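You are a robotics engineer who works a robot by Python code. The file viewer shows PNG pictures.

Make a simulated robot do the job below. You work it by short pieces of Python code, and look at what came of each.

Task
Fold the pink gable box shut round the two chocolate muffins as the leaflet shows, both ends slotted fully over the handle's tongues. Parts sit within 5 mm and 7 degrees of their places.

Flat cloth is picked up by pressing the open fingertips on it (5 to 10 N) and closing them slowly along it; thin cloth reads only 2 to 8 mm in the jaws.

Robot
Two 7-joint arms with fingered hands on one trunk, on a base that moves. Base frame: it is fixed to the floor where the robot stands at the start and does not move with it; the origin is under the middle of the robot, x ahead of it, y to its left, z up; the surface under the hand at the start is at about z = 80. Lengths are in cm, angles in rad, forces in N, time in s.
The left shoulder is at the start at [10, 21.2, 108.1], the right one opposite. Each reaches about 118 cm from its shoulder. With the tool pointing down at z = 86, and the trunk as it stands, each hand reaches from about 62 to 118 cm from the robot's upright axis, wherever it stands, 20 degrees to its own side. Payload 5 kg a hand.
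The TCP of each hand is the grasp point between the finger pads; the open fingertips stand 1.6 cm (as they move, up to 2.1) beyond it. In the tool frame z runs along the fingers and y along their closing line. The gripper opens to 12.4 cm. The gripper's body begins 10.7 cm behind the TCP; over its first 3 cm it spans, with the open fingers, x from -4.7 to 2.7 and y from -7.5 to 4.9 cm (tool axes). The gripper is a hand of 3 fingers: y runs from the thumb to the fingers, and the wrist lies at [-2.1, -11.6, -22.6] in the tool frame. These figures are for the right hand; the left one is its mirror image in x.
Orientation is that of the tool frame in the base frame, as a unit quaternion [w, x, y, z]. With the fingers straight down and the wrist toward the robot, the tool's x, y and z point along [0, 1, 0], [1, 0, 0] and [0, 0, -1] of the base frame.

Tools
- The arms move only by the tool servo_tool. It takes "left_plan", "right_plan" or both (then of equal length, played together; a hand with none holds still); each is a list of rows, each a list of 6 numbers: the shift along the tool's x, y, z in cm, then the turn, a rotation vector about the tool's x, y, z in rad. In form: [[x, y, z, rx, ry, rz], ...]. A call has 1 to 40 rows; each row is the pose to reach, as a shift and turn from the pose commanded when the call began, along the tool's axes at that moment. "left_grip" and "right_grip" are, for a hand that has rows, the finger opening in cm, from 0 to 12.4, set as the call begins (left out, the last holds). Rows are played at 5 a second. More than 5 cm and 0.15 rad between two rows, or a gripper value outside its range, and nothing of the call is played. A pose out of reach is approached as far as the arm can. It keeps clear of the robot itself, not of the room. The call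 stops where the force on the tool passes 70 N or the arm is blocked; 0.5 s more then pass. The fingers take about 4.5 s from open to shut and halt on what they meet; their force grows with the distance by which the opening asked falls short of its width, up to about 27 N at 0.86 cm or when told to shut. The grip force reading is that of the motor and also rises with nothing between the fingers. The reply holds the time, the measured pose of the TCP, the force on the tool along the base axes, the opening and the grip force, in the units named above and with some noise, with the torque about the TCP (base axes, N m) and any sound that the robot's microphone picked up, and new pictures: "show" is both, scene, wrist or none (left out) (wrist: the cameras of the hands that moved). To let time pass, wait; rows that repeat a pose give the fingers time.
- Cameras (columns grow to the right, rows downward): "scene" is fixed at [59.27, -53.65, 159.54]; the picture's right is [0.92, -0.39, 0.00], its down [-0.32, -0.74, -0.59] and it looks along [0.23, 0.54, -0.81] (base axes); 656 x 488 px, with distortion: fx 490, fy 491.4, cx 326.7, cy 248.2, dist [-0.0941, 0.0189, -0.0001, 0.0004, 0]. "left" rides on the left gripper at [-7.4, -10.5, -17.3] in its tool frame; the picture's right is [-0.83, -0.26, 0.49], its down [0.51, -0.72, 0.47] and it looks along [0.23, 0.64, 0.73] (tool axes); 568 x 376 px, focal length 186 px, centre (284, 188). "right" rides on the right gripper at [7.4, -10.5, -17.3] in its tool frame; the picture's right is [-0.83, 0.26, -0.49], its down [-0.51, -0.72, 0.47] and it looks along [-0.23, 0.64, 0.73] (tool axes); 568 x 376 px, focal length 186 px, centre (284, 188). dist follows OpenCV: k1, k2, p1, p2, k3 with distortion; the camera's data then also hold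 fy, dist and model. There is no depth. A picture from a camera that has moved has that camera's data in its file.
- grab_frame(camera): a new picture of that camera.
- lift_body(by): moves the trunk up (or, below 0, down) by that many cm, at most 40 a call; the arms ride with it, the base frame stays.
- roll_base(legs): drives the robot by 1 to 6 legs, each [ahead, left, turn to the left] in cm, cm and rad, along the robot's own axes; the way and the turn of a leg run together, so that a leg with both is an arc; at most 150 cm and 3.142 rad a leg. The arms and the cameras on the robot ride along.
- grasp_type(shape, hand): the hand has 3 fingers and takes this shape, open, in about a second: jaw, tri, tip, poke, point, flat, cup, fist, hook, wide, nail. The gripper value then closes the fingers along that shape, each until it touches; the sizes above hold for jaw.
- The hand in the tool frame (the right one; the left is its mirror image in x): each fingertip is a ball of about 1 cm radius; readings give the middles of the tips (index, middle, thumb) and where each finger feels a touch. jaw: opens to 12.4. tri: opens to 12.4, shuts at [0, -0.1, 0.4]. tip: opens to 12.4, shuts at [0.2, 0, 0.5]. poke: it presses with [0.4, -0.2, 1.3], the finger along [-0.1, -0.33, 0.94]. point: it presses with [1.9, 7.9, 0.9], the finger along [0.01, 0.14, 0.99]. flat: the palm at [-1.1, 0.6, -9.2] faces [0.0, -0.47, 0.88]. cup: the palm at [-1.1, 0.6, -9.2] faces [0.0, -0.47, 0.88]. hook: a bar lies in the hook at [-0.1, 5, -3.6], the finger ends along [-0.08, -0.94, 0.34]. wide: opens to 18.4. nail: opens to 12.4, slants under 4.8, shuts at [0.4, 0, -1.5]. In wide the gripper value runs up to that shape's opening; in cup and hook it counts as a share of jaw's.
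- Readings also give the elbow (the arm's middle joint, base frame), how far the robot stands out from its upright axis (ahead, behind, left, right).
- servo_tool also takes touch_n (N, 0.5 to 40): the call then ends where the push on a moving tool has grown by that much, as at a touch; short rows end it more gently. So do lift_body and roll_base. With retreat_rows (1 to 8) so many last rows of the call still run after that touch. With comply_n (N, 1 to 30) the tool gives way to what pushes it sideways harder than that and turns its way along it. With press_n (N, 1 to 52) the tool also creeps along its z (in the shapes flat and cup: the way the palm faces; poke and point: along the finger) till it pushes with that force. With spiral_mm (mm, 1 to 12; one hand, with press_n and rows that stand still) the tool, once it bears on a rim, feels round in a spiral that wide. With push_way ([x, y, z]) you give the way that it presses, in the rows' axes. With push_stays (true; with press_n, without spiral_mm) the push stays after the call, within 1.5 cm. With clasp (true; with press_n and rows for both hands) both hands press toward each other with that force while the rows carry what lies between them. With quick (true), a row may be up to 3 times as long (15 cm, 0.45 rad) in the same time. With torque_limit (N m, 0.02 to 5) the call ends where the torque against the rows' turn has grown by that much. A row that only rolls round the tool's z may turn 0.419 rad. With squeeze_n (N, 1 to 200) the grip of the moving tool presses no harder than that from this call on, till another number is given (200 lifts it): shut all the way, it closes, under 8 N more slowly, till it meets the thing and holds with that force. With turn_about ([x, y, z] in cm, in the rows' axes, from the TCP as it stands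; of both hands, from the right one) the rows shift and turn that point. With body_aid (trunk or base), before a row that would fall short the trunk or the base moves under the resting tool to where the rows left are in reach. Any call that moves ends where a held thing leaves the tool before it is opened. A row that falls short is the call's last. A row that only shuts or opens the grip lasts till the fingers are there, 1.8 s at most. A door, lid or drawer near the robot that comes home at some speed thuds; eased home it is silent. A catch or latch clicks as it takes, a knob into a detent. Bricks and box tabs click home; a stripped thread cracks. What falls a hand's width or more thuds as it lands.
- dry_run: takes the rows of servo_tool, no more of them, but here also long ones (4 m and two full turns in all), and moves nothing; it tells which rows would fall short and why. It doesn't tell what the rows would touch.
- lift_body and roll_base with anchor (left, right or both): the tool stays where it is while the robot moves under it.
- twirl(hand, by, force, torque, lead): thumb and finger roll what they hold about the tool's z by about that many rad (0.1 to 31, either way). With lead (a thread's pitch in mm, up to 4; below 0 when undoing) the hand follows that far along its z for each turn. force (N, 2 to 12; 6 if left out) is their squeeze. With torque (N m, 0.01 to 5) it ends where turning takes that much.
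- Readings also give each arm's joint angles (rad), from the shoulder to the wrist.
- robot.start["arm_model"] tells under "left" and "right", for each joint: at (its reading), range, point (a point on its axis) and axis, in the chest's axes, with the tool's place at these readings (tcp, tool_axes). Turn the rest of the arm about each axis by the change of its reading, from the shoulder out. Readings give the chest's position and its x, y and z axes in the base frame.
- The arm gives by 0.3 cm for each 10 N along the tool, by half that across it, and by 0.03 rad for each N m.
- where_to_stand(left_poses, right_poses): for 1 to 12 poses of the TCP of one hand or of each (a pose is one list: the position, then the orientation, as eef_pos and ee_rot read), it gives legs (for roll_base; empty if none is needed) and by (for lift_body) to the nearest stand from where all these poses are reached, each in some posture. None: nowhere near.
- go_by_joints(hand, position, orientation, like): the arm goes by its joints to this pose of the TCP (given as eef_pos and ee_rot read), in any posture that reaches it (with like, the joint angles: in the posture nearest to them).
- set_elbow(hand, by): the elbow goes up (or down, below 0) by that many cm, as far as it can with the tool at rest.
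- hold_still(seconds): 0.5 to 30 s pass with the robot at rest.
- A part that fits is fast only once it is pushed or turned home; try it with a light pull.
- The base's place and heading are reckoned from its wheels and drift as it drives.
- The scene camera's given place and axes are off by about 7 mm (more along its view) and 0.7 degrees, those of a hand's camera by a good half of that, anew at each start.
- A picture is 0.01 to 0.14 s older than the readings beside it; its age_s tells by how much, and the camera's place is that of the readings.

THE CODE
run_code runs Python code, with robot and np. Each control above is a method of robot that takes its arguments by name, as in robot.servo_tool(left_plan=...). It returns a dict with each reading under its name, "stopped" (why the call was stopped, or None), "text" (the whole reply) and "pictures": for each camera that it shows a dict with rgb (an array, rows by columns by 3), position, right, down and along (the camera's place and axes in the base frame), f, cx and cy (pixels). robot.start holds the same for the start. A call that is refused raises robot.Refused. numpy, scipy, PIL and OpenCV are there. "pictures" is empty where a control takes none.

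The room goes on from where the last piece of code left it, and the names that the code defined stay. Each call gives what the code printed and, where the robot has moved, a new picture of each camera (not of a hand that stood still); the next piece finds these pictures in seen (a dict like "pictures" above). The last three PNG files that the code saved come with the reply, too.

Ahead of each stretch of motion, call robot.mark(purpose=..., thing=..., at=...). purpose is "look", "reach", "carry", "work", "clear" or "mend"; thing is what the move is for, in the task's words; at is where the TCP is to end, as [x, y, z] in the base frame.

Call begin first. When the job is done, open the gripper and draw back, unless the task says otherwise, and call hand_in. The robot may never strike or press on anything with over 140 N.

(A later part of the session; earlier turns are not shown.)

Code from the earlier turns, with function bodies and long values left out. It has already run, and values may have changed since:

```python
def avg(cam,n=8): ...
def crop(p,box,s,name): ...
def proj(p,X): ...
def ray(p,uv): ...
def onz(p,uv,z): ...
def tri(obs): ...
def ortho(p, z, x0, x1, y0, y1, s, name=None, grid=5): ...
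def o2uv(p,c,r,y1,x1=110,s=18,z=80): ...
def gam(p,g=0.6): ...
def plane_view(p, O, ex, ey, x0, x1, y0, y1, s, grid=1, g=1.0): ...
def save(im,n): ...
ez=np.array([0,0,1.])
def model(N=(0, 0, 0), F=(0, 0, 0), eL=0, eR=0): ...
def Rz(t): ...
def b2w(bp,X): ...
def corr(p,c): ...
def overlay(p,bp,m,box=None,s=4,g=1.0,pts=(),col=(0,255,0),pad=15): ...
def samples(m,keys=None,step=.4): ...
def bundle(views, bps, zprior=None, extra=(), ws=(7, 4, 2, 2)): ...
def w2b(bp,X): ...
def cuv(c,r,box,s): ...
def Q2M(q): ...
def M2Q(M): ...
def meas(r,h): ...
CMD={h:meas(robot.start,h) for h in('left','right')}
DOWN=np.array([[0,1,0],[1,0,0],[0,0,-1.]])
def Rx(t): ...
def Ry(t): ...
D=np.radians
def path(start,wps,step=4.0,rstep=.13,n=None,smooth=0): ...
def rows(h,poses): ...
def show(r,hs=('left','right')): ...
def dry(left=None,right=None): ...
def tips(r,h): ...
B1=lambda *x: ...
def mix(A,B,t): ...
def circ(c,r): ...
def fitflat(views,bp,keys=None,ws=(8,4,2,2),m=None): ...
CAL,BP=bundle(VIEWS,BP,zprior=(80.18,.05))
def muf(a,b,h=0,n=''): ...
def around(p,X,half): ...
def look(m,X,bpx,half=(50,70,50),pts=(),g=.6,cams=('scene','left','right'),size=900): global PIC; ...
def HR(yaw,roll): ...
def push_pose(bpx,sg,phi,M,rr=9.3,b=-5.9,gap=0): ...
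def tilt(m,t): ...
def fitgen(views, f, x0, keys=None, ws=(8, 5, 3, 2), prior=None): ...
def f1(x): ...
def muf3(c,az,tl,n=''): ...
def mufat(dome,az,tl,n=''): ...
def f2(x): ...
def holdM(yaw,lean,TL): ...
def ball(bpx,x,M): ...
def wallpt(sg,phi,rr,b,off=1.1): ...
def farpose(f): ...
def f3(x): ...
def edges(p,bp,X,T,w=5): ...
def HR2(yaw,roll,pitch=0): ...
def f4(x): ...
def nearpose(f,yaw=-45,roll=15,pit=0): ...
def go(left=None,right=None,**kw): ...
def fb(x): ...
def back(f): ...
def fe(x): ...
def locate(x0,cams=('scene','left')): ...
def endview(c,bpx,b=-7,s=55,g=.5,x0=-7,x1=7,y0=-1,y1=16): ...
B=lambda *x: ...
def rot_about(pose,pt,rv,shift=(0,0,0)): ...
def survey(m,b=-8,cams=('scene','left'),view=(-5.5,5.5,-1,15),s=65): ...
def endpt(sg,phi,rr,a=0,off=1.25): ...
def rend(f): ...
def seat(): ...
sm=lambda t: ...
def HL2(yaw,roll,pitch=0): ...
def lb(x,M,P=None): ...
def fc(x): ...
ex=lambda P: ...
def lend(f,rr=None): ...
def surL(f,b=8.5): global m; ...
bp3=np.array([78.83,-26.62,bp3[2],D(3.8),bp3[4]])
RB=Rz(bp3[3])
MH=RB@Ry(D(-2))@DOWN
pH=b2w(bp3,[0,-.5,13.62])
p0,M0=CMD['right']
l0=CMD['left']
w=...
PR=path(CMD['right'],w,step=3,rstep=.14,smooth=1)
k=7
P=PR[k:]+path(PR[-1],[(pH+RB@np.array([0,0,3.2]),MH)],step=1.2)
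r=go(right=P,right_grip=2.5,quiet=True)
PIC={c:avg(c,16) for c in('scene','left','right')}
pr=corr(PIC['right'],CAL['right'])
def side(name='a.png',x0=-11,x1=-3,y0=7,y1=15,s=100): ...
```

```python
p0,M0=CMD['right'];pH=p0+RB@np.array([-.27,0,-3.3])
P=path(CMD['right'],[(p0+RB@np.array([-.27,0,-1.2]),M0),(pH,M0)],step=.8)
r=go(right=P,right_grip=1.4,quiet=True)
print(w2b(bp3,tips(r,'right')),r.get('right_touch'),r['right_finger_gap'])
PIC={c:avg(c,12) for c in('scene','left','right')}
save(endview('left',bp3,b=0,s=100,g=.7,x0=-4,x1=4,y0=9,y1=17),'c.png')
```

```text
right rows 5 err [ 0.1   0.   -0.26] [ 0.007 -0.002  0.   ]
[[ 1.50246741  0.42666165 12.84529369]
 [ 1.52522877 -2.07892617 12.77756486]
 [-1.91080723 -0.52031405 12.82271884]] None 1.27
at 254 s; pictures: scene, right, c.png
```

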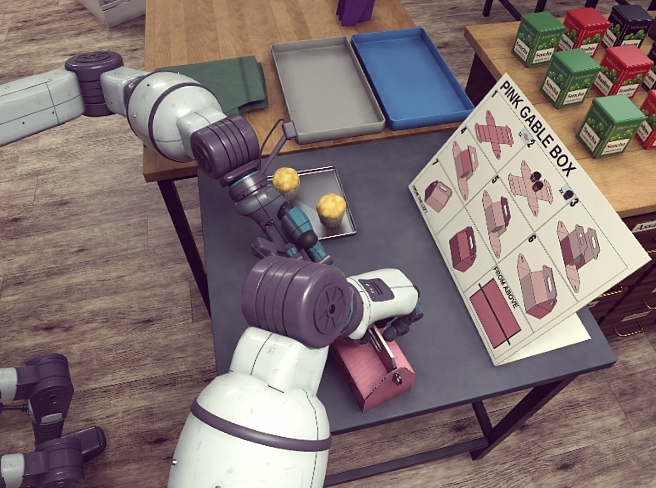

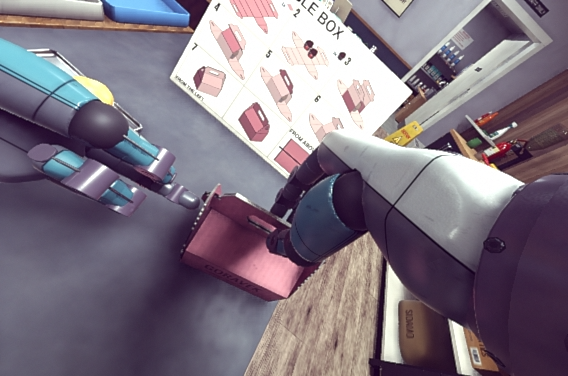

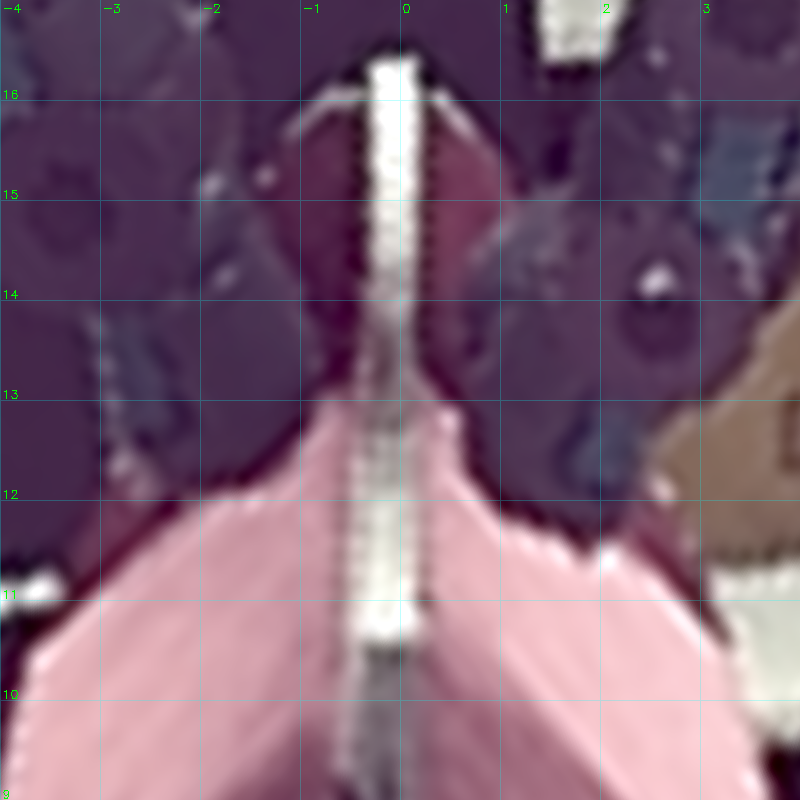

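```python
p0,M0=CMD['right'];l0=CMD['left']
L1=(l0[0]+RB@np.array([-.2,-.85,.2]),l0[1])
r=go(right=[(p0+np.array([0,0,.5]),M0)]*2,left=path(l0,[L1],n=2),quiet=True)
print(w2b(bp3,tips(r,'right')),w2b(bp3,tips(r,'left'))[0])
r=go(right=[CMD['right']]*4,right_grip=0,squeeze_n=16,quiet=True);show(r,['right'])
print(w2b(bp3,tips(r,'right')))
def chk():
    global PIC
    PIC={c:avg(c,16) for c in('scene','left','right')}
    side('a.png',-11,-3,5,15,90)
    p=corr(PIC['scene'],CAL['scene']);bx=(352,335,424,415);save(overlay(p,bp3,{},bx,11,.7,()),'b.png')
    save(endview('left',bp3,b=7.4,s=100,g=.6,x0=-4,x1=4,y0=8,y1=17),'c.png')
chk()
```

```text
left rows 2 err [ 0.1  -0.16 -0.34] [ 0.     0.004 -0.007]
right rows 2 err [ 0.06  0.1  -0.12] [ 0.007 -0.002  0.   ]
[[ 1.46896859  0.52975179 13.48941138]
 [ 1.49172995 -1.97583604 13.42168255]
 [-1.94430605 -0.41722391 13.46683653]] [-0.02309885  8.75571236  8.29380666]
right rows 4 err [ 0.07  0.11 -0.14] [ 0.005 -0.002  0.   ]
t 256.1 stopped: None
  right_eef_pos: [78.66, -27.02, 93.91]
  right_ee_rot: [0.011, 0.683, 0.73, 0.015]
  right_wrist_force: [-0.7, -0.6, -0.3]
  right_mean force: [0.23, -0.06, 0.03]
  right_moment: [-0.01, -0.03, 0.01]
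  right_finger_gap: 0.02
  right_gripper_force: 16.0
  right_shape: jaw
  right_fingertips: [[0.91, 0.94, 0.43], [-1.54, 0.91, 0.49], [0.0, -0.97, 0.28]]
  right_touch: [[0.87, 0.24, 0.41], [-1.54, 0.17, 0.44], [0.05, -0.27, 0.46]]
  right_joint angles: [1.745, 0.946, -0.803, 1.948, -2.159, 1.511, -2.429]
  right_elbow: [38.17, -58.74, 97.28]
  right joints allow a turn about the tool's z of: [5.585, -0.524]
  chest position: [8.41, -0.02, 109.52]
[[ 0.76375073  0.52750782 13.49034937]
 [ 0.73644967 -1.93796585 13.41796371]
 [-1.16256411 -0.3891927  13.5661504 ]]
at 256 s; pictures: scene, right, left, a.png, b.png, c.png
```

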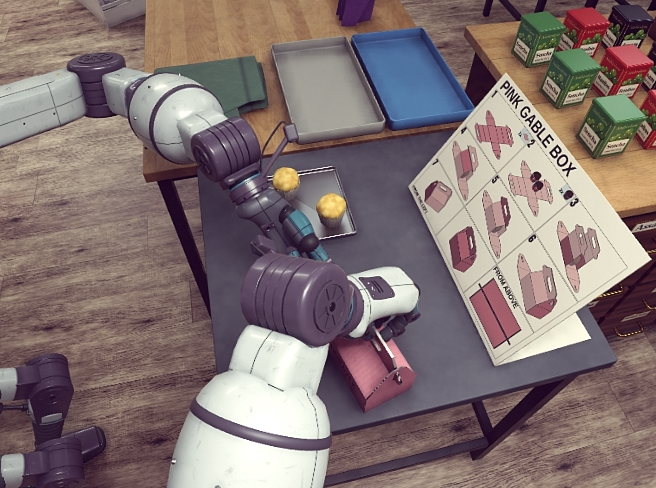

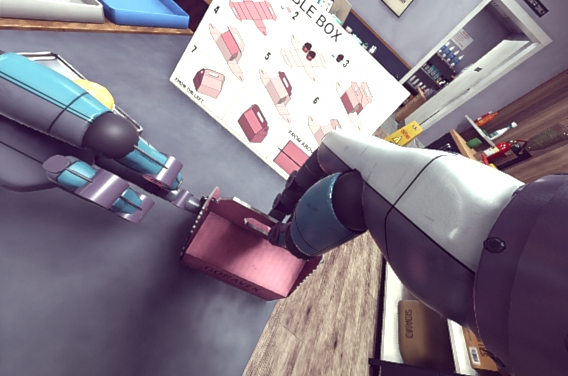

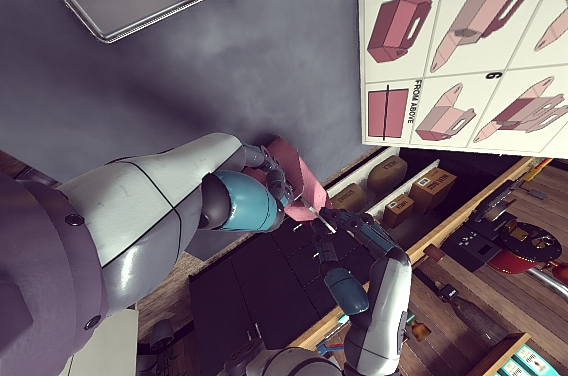

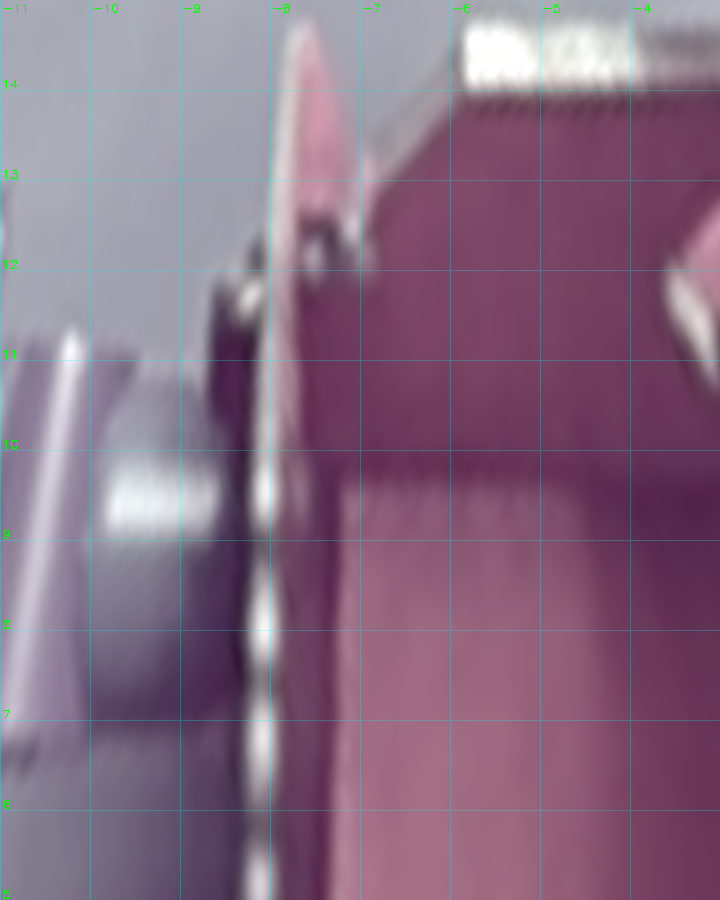

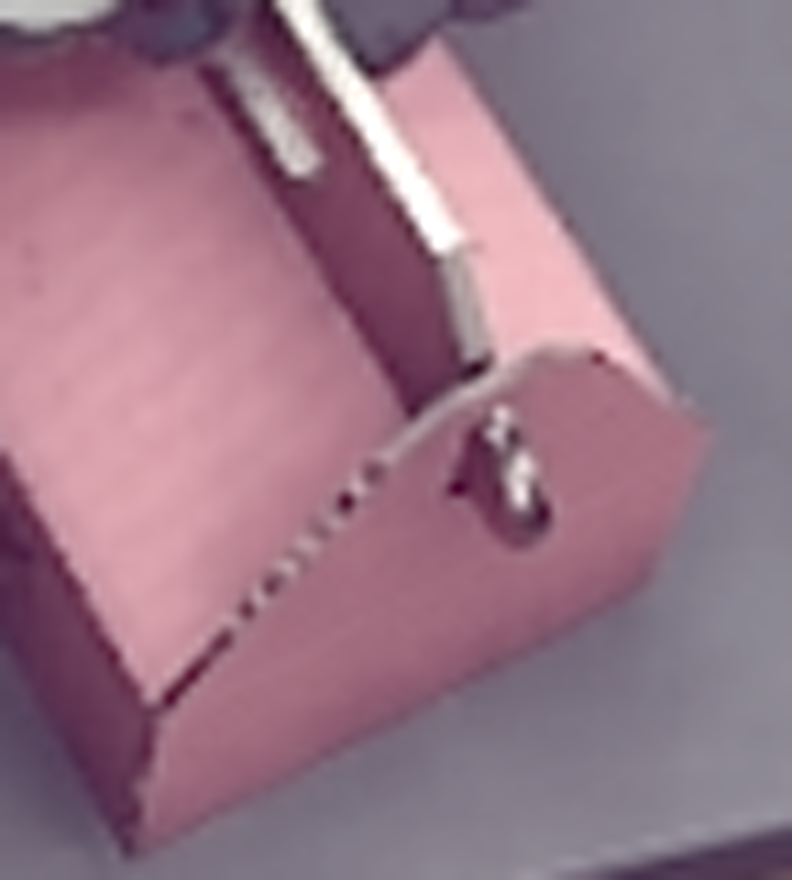

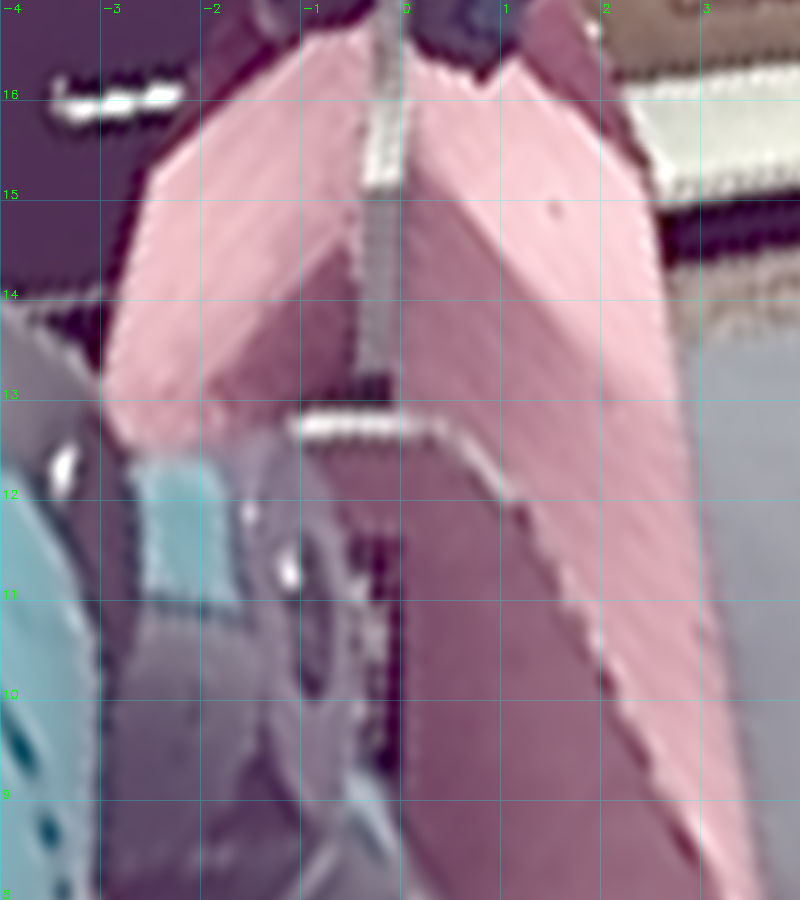

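```python
p0,M0=CMD['right'];l0=CMD['left'];RHfree=CMD['right']
robot.mark(purpose='work',thing='left end of the gable box',at=list(l0[0]+RB@np.array([0,-1,0])))
r=go(right=path(CMD['right'],[(p0+np.array([0,0,-.35]),M0)],n=4),left=path(l0,[(l0[0]+RB@np.array([0,-.35,0]),l0[1])],n=4),touch_n=6,quiet=True);show(r)
print(w2b(bp3,tips(r,'right')),w2b(bp3,tips(r,'left'))[0])
chk()
```

```text
left rows 4 err [-0.03 -0.12 -0.33] [ 0.003  0.003 -0.005]
right rows 4 err [0.08 0.14 0.02] [ 0.006 -0.003 -0.001]
t 257.6 stopped: None
  left_eef_pos: [74.18, -18.47, 95.27]
  left_ee_rot: [0.119, 0.076, 0.704, -0.696]
  left_wrist_force: [0.3, 1.3, 0.0]
  left_moment: [0.06, 0.0, 0.04]
  left_finger_gap: 11.88
  left_gripper_force: 0.1
  left_shape: point
  left_fingertips: [[-1.89, 7.8, -0.08], [1.39, -0.86, -6.93], [-2.31, 3.69, -3.2]]
  left_touch: [[-1.97, 7.76, 0.74], -, -]
  left_joint angles: [1.902, 0.559, -1.244, 1.874, 1.431, -0.848, 2.726]
  left_elbow: [50.68, 43.71, 96.66]
  right_eef_pos: [78.67, -26.99, 93.72]
  right_ee_rot: [0.011, 0.684, 0.73, 0.016]
  right_wrist_force: [-0.5, 0.1, 3.0]
  right_moment: [0.02, 0.02, -0.01]
  right_finger_gap: 0.02
  right_gripper_force: 15.8
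  right_shape: jaw
  right_fingertips: [[0.91, 0.94, 0.43], [-1.54, 0.91, 0.49], [0.0, -0.97, 0.28]]
  right_touch: [[0.85, 0.21, 0.52], [-1.53, 0.22, 0.4], [0.03, -0.22, 0.41]]
  right_joint angles: [1.742, 0.948, -0.803, 1.95, -2.162, 1.508, -2.429]
  right_elbow: [38.17, -58.74, 97.28]
  left joints allow a turn about the tool's z of: [6.283, -1.571]
  right joints allow a turn about the tool's z of: [5.585, -0.524]
  chest position: [8.37, -0.0, 109.52]
[[ 0.77767368  0.55612949 13.30177823]
 [ 0.74693494 -1.90919947 13.22592513]
 [-1.15006246 -0.3579037  13.37355034]] [-0.15001884  8.57689256  8.22158255]
at 258 s; pictures: scene, left, a.png, b.png, c.png
```

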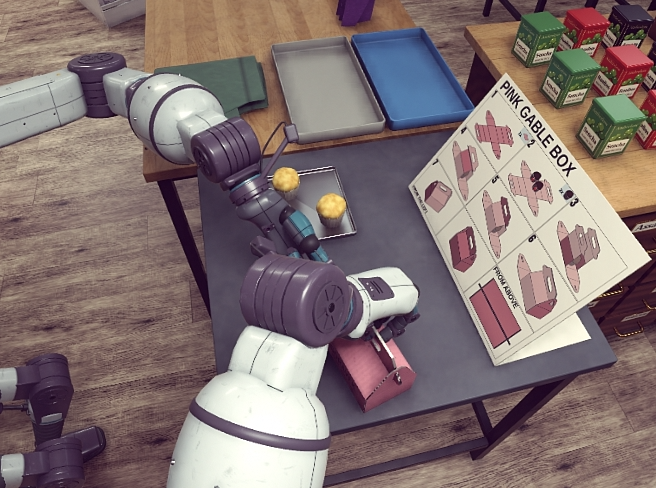

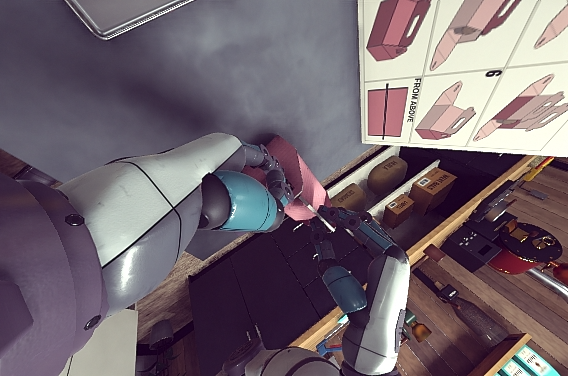

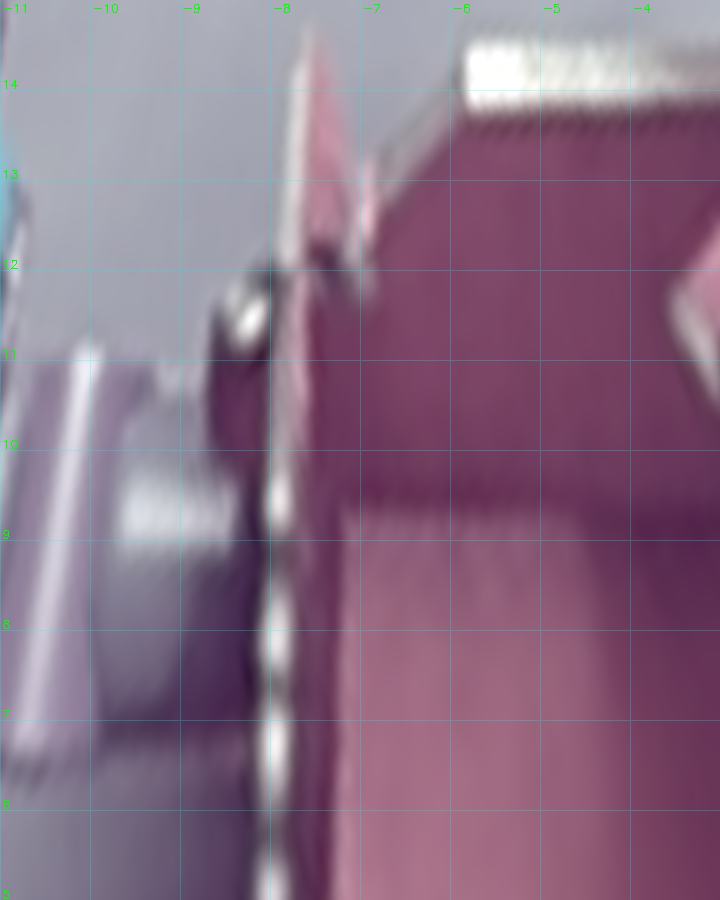

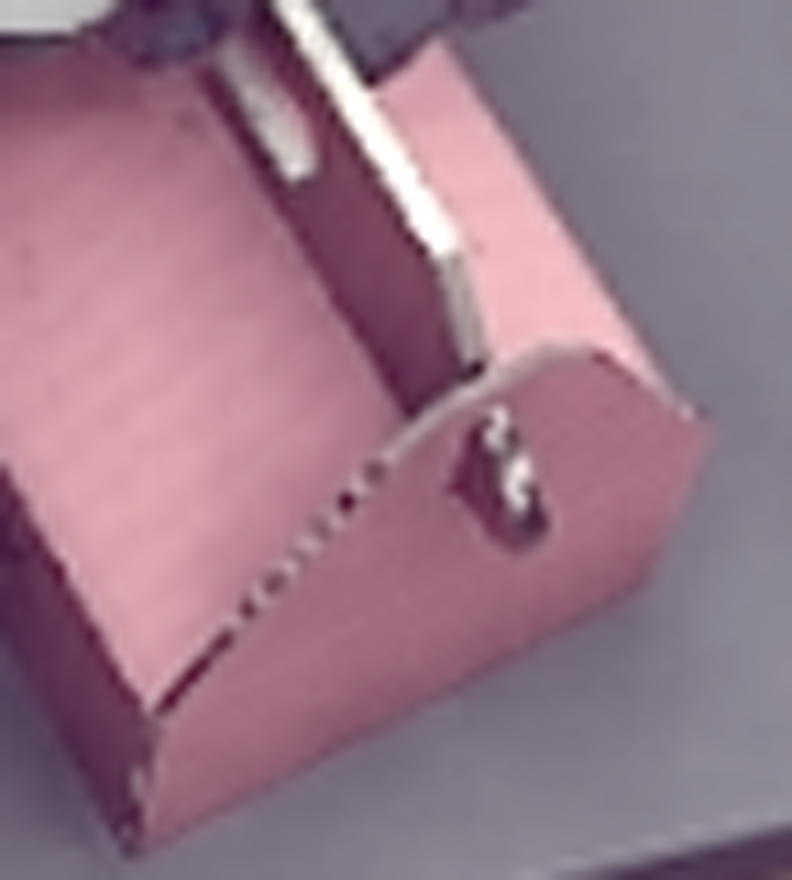

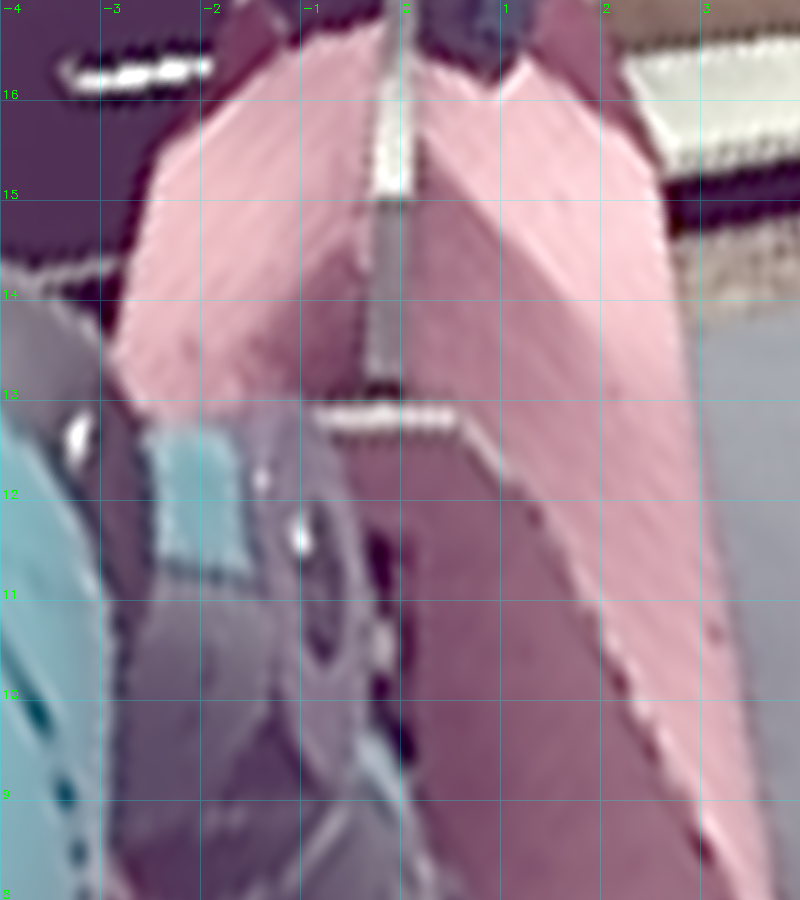

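```python
l0=CMD['left']
r=go(left=path(l0,[(l0[0]+RB@np.array([0.03,-.95,0]),l0[1])],n=9),touch_n=4,quiet=True);show(r)
print(w2b(bp3,tips(r,'right')),w2b(bp3,tips(r,'left'))[0])
chk()
```

```text
left rows 9 err [ 0.04  0.51 -0.32] [ 0.008  0.004 -0.   ]
t 259.5 stopped: stopped in row 7 (left hand): the force on the tool changed by as much as was asked; the commanded pose now lies on the row's line, as far along as the tool got
  left_eef_pos: [74.34, -18.78, 95.28]
  left_ee_rot: [0.12, 0.074, 0.706, -0.694]
  left_wrist_force: [0.3, 0.7, 0.4]
  left_moment: [0.03, 0.03, 0.05]
  left_finger_gap: 11.88
  left_gripper_force: 0.1
  left_shape: point
  left_fingertips: [[-1.8, 7.65, -0.14], [1.39, -0.86, -6.93], [-2.31, 3.69, -3.2]]
  left_touch: [[-1.91, 7.68, 0.79], -, -]
  left_joint angles: [1.904, 0.55, -1.248, 1.871, 1.417, -0.855, 2.744]
  left_elbow: [51.04, 43.37, 96.87]
  right_eef_pos: [78.65, -27.03, 93.74]
  right_ee_rot: [0.011, 0.683, 0.73, 0.015]
  right_wrist_force: [0.1, 0.3, 1.7]
  right_moment: [0.02, -0.03, 0.02]
  right_finger_gap: 0.02
  right_gripper_force: 16.2
  right_shape: jaw
  right_fingertips: [[0.91, 0.94, 0.43], [-1.54, 0.91, 0.49], [0.0, -0.97, 0.28]]
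  right_touch: [[0.93, 0.24, 0.46], [-1.44, 0.19, 0.39], [0.01, -0.21, 0.36]]
  right_joint angles: [1.744, 0.948, -0.803, 1.95, -2.161, 1.51, -2.429]
  right_elbow: [38.17, -58.74, 97.28]
  left joints allow a turn about the tool's z of: [6.283, -1.571]
  chest position: [8.39, -0.01, 109.52]
  stopped in row 7 (left hand): the force on the tool changed by as much as was asked; the commanded pose now lies on the row's line, as far along as the tool got
[[ 0.75304152  0.51813261 13.31925561]
 [ 0.72574045 -1.94734106 13.24686995]
 [-1.17327333 -0.39856791 13.39505664]] [-0.14739143  8.36971261  8.34846267]
at 260 s; pictures: scene, left, a.png, b.png, c.png
```

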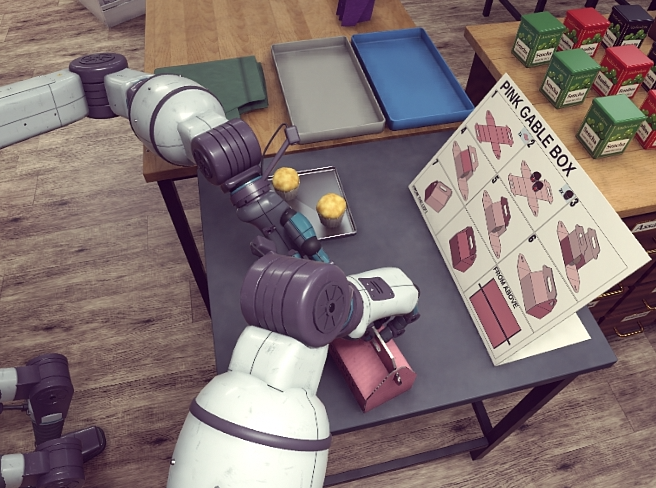

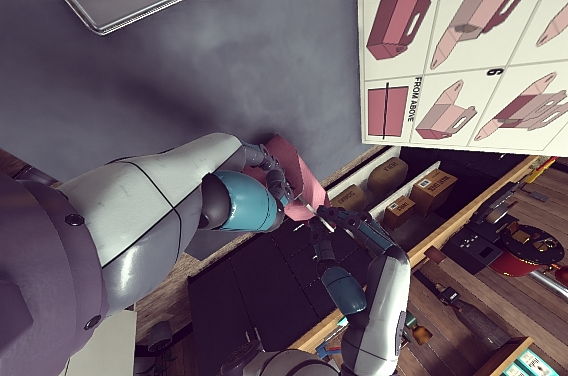

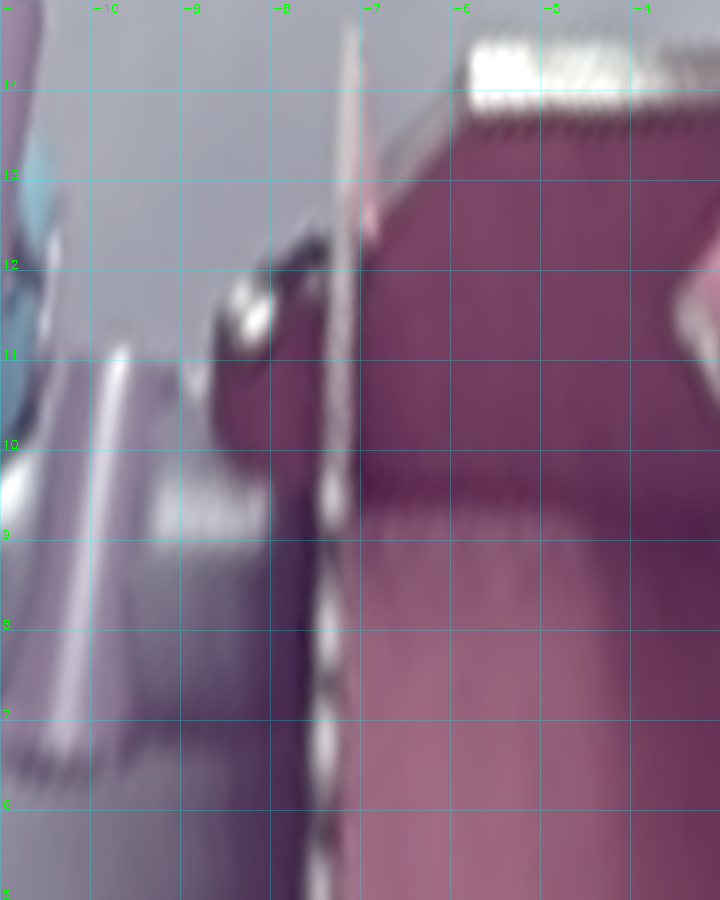

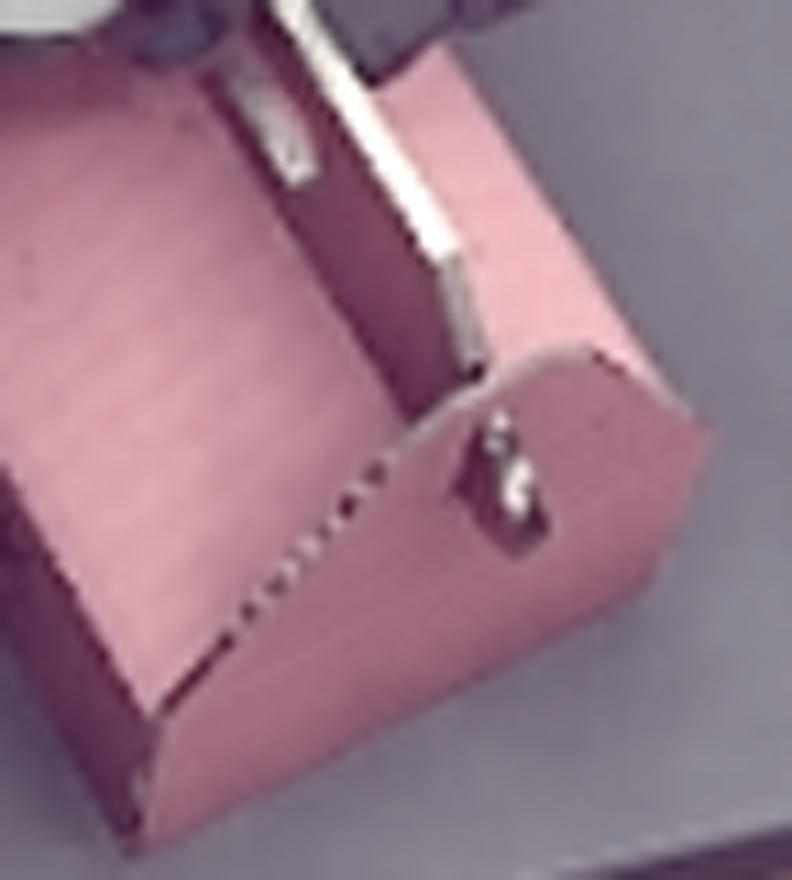

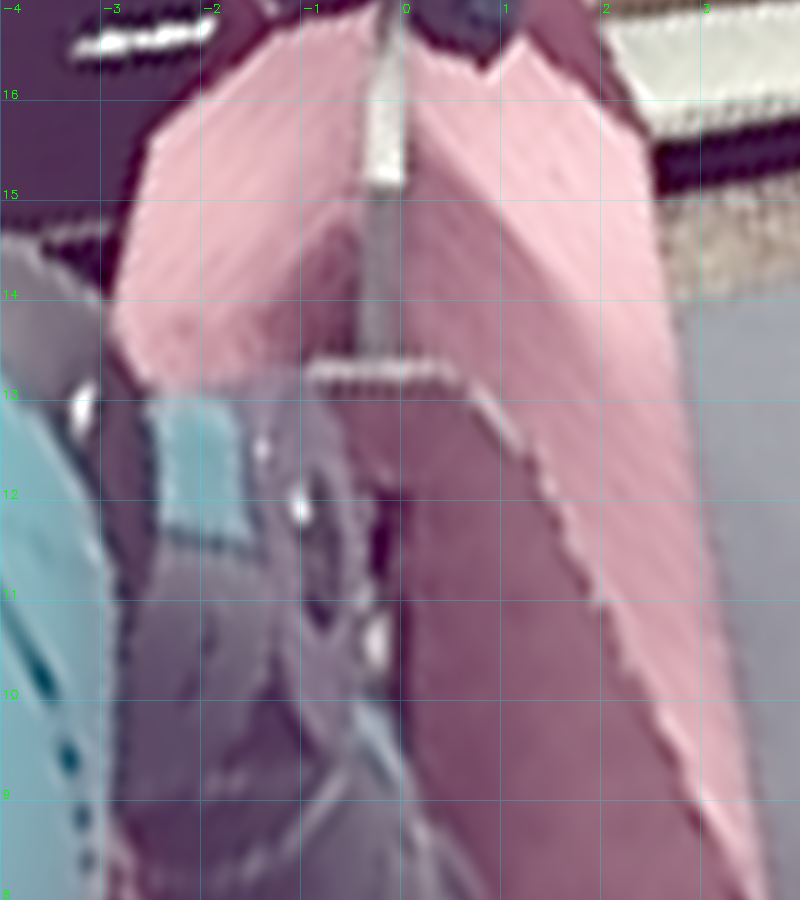

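```python
robot.mark(purpose='clear',thing='handle of the gable box',at=list(RHfree[0]+RB@np.array([-4,-16,12])))
r=go(right=path(CMD['right'],[RHfree],n=2),quiet=True);print(r['right_wrist_force'],r['right_eef_pos'])
l0=CMD['left']
r=go(right=[RHfree]*3+path(RHfree,[(RHfree[0]+np.array([0,0,3.5]),RHfree[1])],n=3),left=[l0]*3+path(l0,[(l0[0]+RB@np.array([0,3,0]),l0[1])],n=3),right_grip=3.5,quiet=True);show(r)
chk()
```

```text
right rows 2 err [ 0.02 -0.03  0.01] [ 0.006 -0.003  0.003]
[1.0, -0.5, -2.5] [78.61, -27.16, 94.06]
left rows 6 err [-0.02  0.02  0.08] [-0.007  0.004  0.   ]
right rows 6 err [0.03 0.   0.09] [ 0.006 -0.003  0.003]
t 263.2 stopped: None
  left_eef_pos: [74.12, -15.77, 95.36]
  left_ee_rot: [0.119, 0.072, 0.704, -0.697]
  left_wrist_force: [0.1, 0.0, 0.1]
  left_moment: [0.04, -0.03, 0.03]
  left_finger_gap: 0.01
  left_gripper_force: 0.1
  left_shape: point
  left_fingertips: [[-1.84, 7.79, 0.01], [1.39, -0.86, -6.93], [-2.31, 3.69, -3.2]]
  left_joint angles: [1.883, 0.606, -1.222, 1.897, 1.457, -0.855, 2.698]
  left_elbow: [49.58, 45.59, 96.28]
  right_eef_pos: [78.62, -27.13, 97.64]
  right_ee_rot: [0.011, 0.682, 0.731, 0.016]
  right_wrist_force: [0.1, -0.3, 0.7]
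  right_moment: [-0.01, 0.0, 0.03]
  right_finger_gap: 3.62
  right_gripper_force: 0.0
  right_shape: jaw
  right_fingertips: [[0.81, 2.68, 0.53], [-1.48, 2.65, 0.43], [-0.01, -2.71, 0.35]]
  right_joint angles: [1.805, 0.932, -0.789, 1.932, -2.122, 1.564, -2.443]
  right_elbow: [39.0, -57.81, 98.78]
  left joints allow a turn about the tool's z of: [6.283, -1.571]
  right joints allow a turn about the tool's z of: [5.585, -0.524]
  chest position: [8.39, 0.02, 109.52]
at 263 s; pictures: scene, right, left, a.png, b.png, c.png
```

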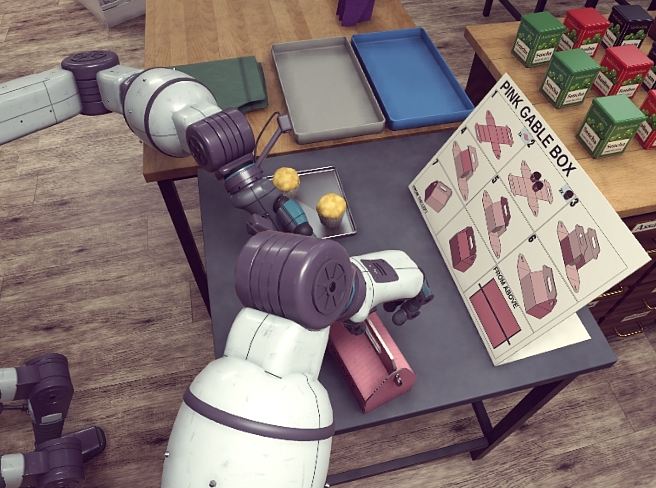

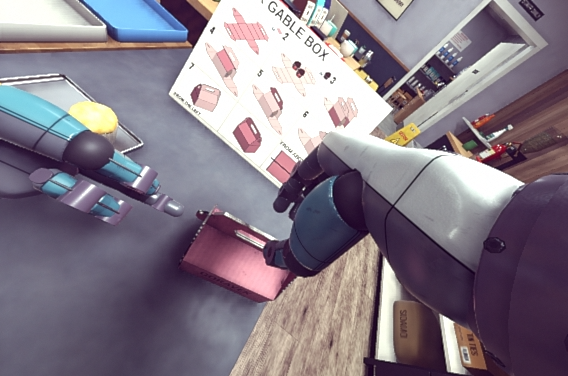

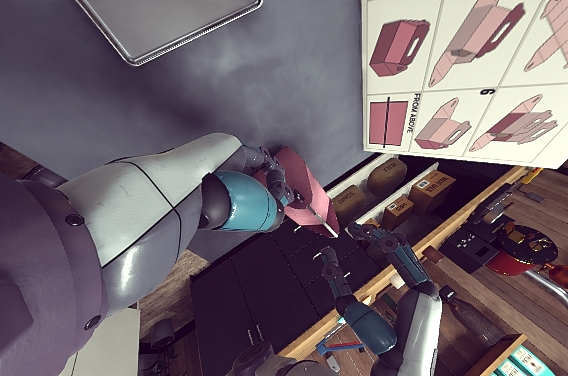

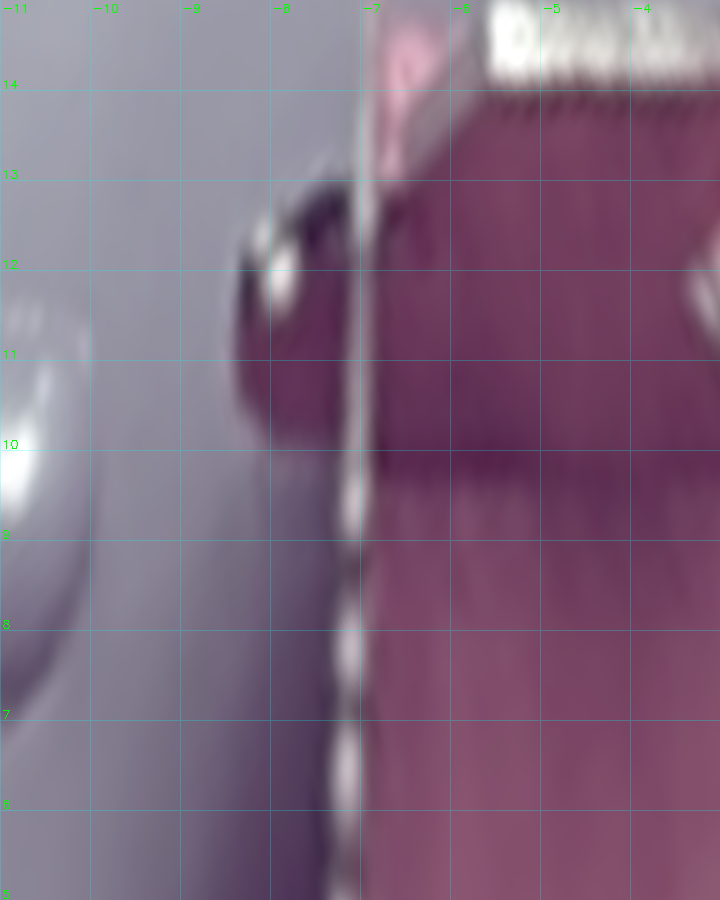

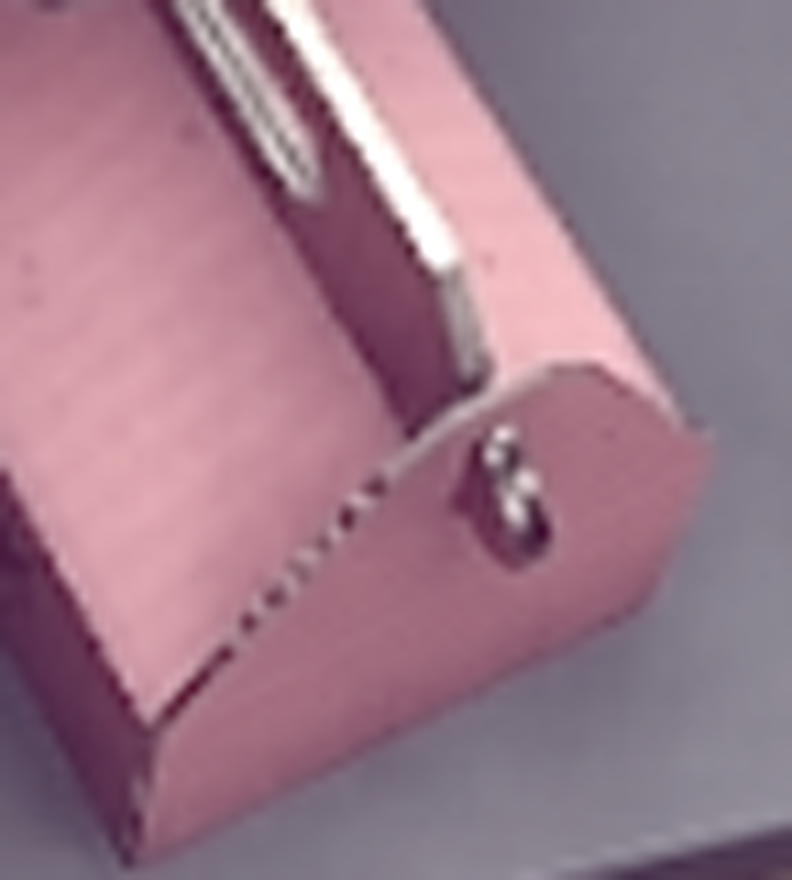

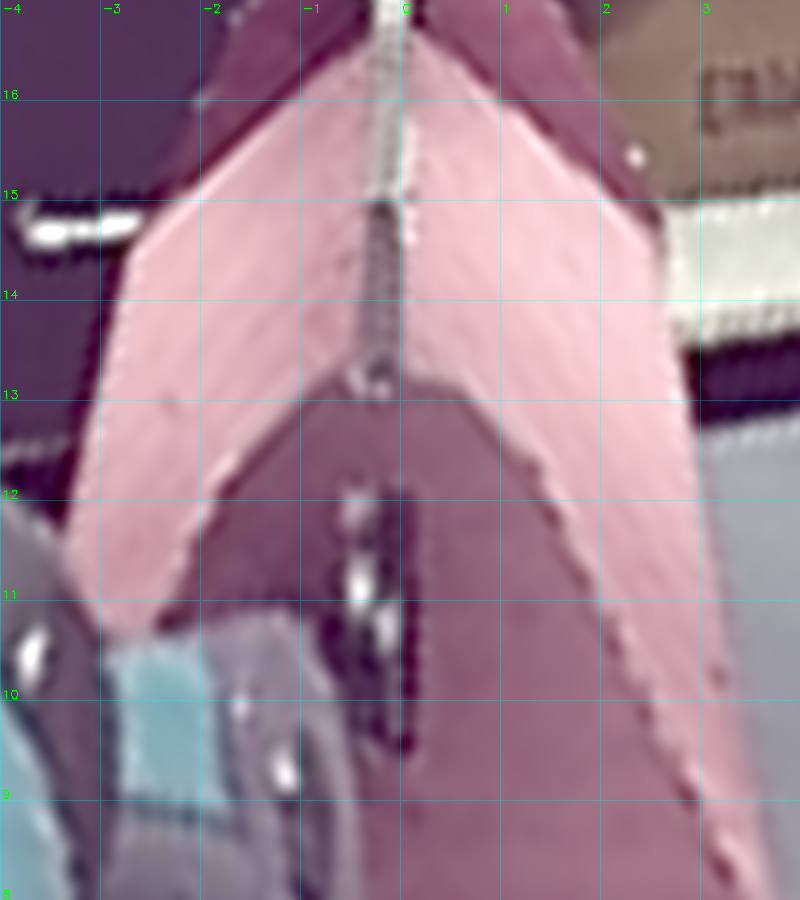

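```python
r0=CMD['right'];l0=CMD['left']
Rend_=r0[0]+RB@np.array([-6,-32,5]);Lend_=l0[0]+RB@np.array([-5,10,14])
robot.mark(purpose='clear',thing='pink gable box',at=list(Rend_))
PR=path(r0,[(r0[0]+RB@np.array([-3,-14,1.5]),r0[1])],n=5);PL=path(l0,[(l0[0]+RB@np.array([-2,5,7]),l0[1])],n=5)
dry(right=PR+[(Rend_,r0[1])],left=PL+[(Lend_,l0[1])])
r=go(right=PR,left=PL,right_grip=8,quiet=True);show(r,[])
PIC={c:avg(c,16) for c in('scene','left','right')}
side('a.png',3,11,5,15,90);side('b.png',-11,11,0,16,45);print(w2b(bp3,corr(PIC['right'],CAL['right'])['position']))
```

```text
every row is in reach
left fingertips at the last pose, as now bent (base frame): [[72.4, -5.8, 102.2], [66.5, 0.7, 109.7], [71.5, -2.7, 106.3]]
right fingertips at the last pose, as now bent (base frame): [[77.4, -58.5, 102.0], [77.6, -60.8, 102.1], [72.0, -59.6, 102.0]]
left rows 5 err [ 0.1   0.   -0.01] [-0.006  0.004  0.001]
right rows 5 err [ 0.12 -0.01 -0.19] [ 0.005 -0.002  0.003]
t 264.8 stopped: None
  left joints allow a turn about the tool's z of: [6.283, -1.396]
  right joints allow a turn about the tool's z of: [5.76, -0.175]
  chest position: [8.44, -0.0, 109.48]
[-13.83089125  -7.83236774  35.81810435]
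at 265 s; pictures: scene, right, left, a.png, b.png
```

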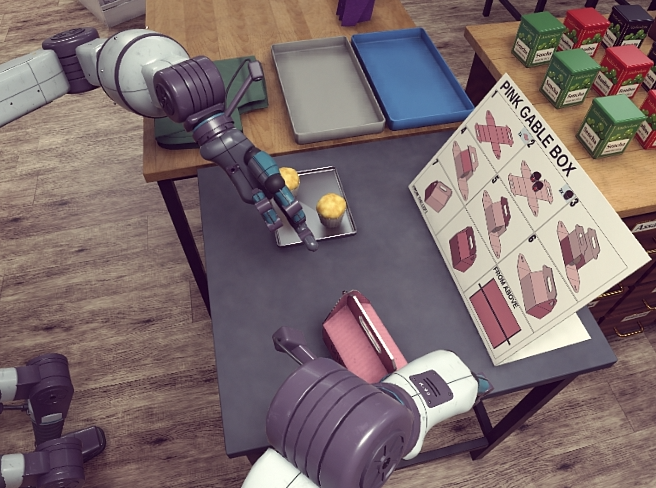

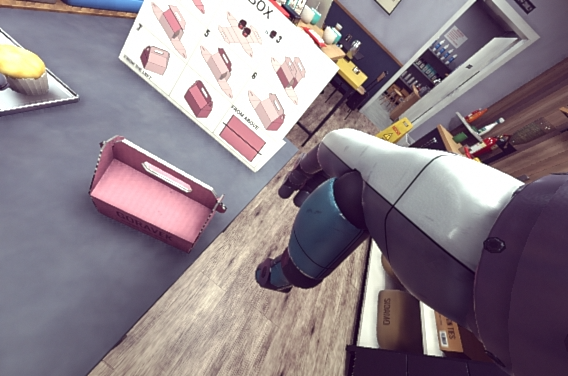

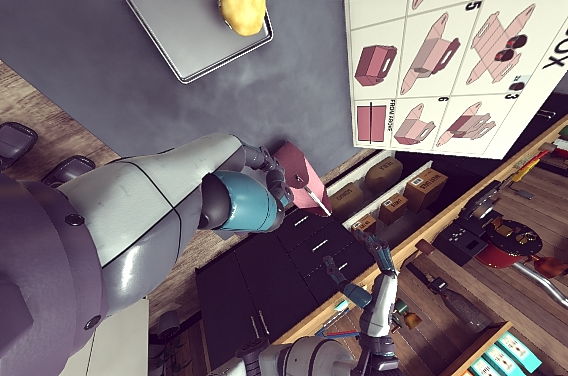

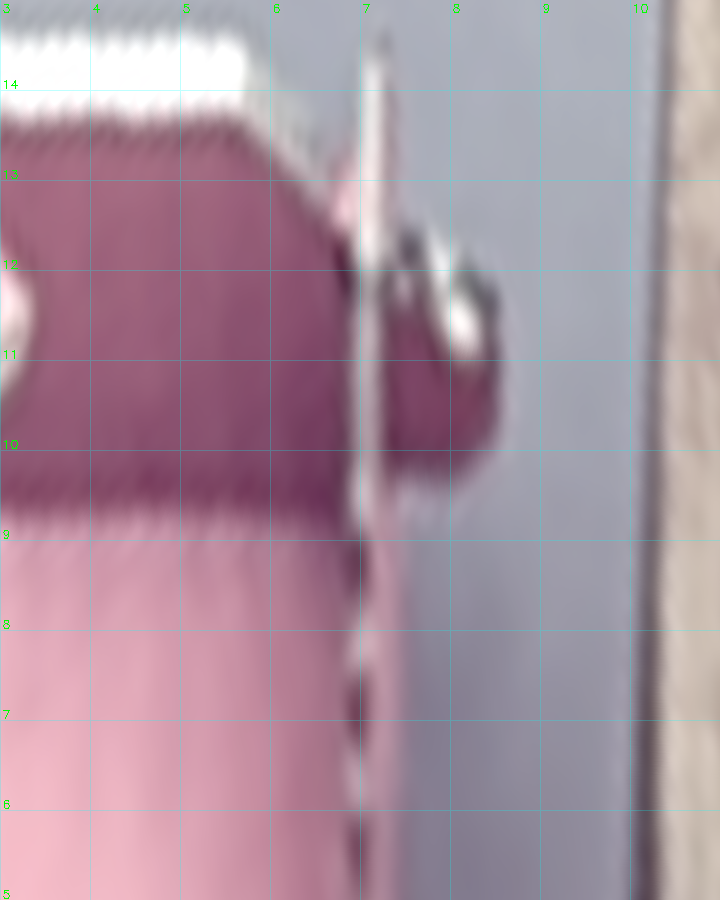

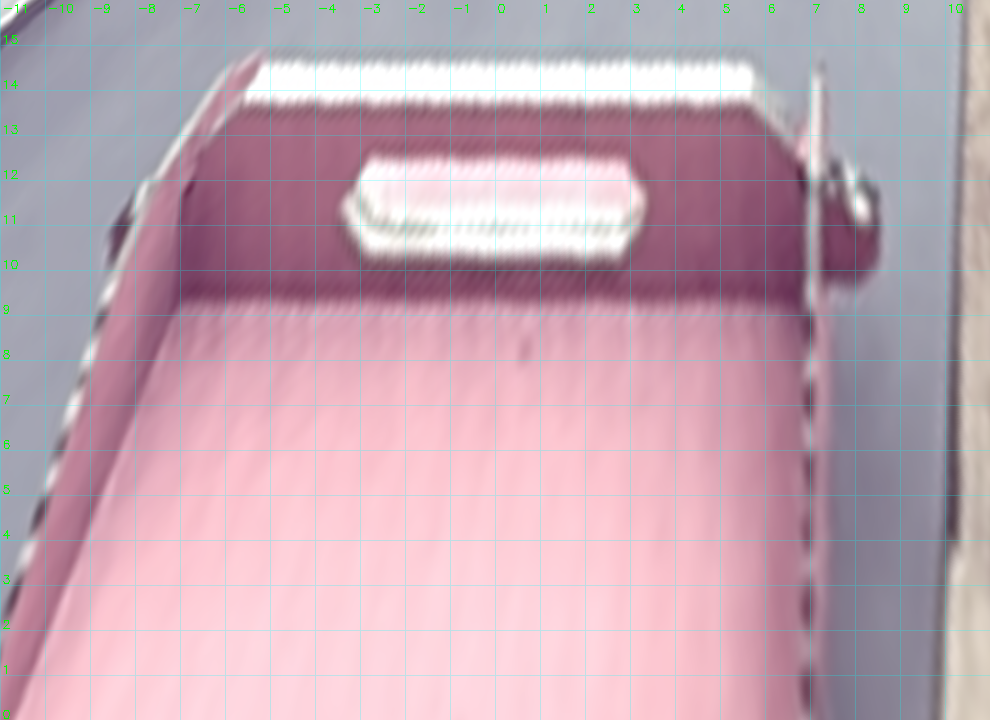

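```python
r=go(right=path(CMD['right'],[(Rend_,r0[1])],n=6),left=path(CMD['left'],[(Lend_,l0[1])],n=6),right_grip=12.4,quiet=True);show(r,[])
r=robot.grasp_type(shape='jaw',hand='left');last=r
r=robot.hold_still(seconds=3);last=r;show(r)
PIC={c:avg(c,12) for c in('scene','left','right')}
x=fitgen([('scene',PIC['scene'])],fc,[bp3[0],bp3[1]-.15,3.8,90,90],keys=['Lend','Rend','Ncrease0','Fcrease1','Rcrease'],prior=[1,1,3,5,3],ws=(4,3,2))
bpF=fc(x)[0];m=model((90,141,90),(90,141,90),90,90)
p=corr(PIC['scene'],CAL['scene']);bx=around(p,b2w(bpF,[0,0,6]),75)
save(np.hstack([overlay(p,bpF,{},bx,4,.7),overlay(p,bpF,m,bx,4,.7)]),'a.png')
p=corr(PIC['right'],CAL['right']);bx=around(p,b2w(bpF,[0,0,6]),75)
try: save(np.hstack([overlay(p,bpF,{},bx,4,.7),overlay(p,bpF,m,bx,4,.7)]),'b.png')
except Exception as e: print(e)
save(np.hstack([robot.start['pictures']['scene']['rgb'],PIC['scene']['rgb']]),'c.png')
```

```text
left rows 6 err [-0.01  0.04 -0.12] [-0.007  0.003 -0.001]
right rows 6 err [ 0.1   0.01 -0.13] [ 0.005 -0.002  0.002]
t 267.1 stopped: None
  left joints allow a turn about the tool's z of: [6.283, -1.396]
  right joints allow a turn about the tool's z of: [2.793, 0.0]
  chest position: [8.39, -0.0, 109.57]
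t 271.4 stopped: None
  left_eef_pos: [68.47, -6.11, 109.17]
  left_ee_rot: [0.119, 0.073, 0.704, -0.697]
  left_wrist_force: [0.3, 0.1, 0.4]
  left_mean force: [-0.05, -0.02, -0.08]
  left_moment: [-0.04, 0.03, -0.02]
  left_finger_gap: 11.74
  left_gripper_force: 0.0
  left_shape: jaw
  left_fingertips: [[-0.94, 7.02, 0.35], [1.43, 7.14, 0.42], [-0.09, -7.21, 0.21]]
  left_joint angles: [2.012, 0.808, -1.073, 2.066, 1.691, -0.998, 2.728]
  left_elbow: [45.05, 53.46, 103.5]
  right_eef_pos: [74.83, -59.5, 102.39]
  right_ee_rot: [0.011, 0.683, 0.731, 0.015]
  right_wrist_force: [0.2, 0.1, -0.7]
  right_mean force: [-0.03, -0.16, -0.09]
  right_moment: [0.02, 0.0, 0.02]
  right_finger_gap: 12.27
  right_gripper_force: 0.0
  right_shape: jaw
  right_fingertips: [[0.79, 6.88, 0.47], [-1.63, 7.19, 0.47], [0.01, -7.19, 0.22]]
  right_joint angles: [1.761, 1.346, -0.684, 1.614, -1.742, 1.349, -3.011]
  right_elbow: [22.43, -67.52, 105.44]
  chest position: [8.34, 0.05, 109.54]
[87] 0.24 [ 78.86 -26.77   4.03  90.38  91.59]
at 294 s; pictures: scene, right, left, a.png, b.png, c.png
```

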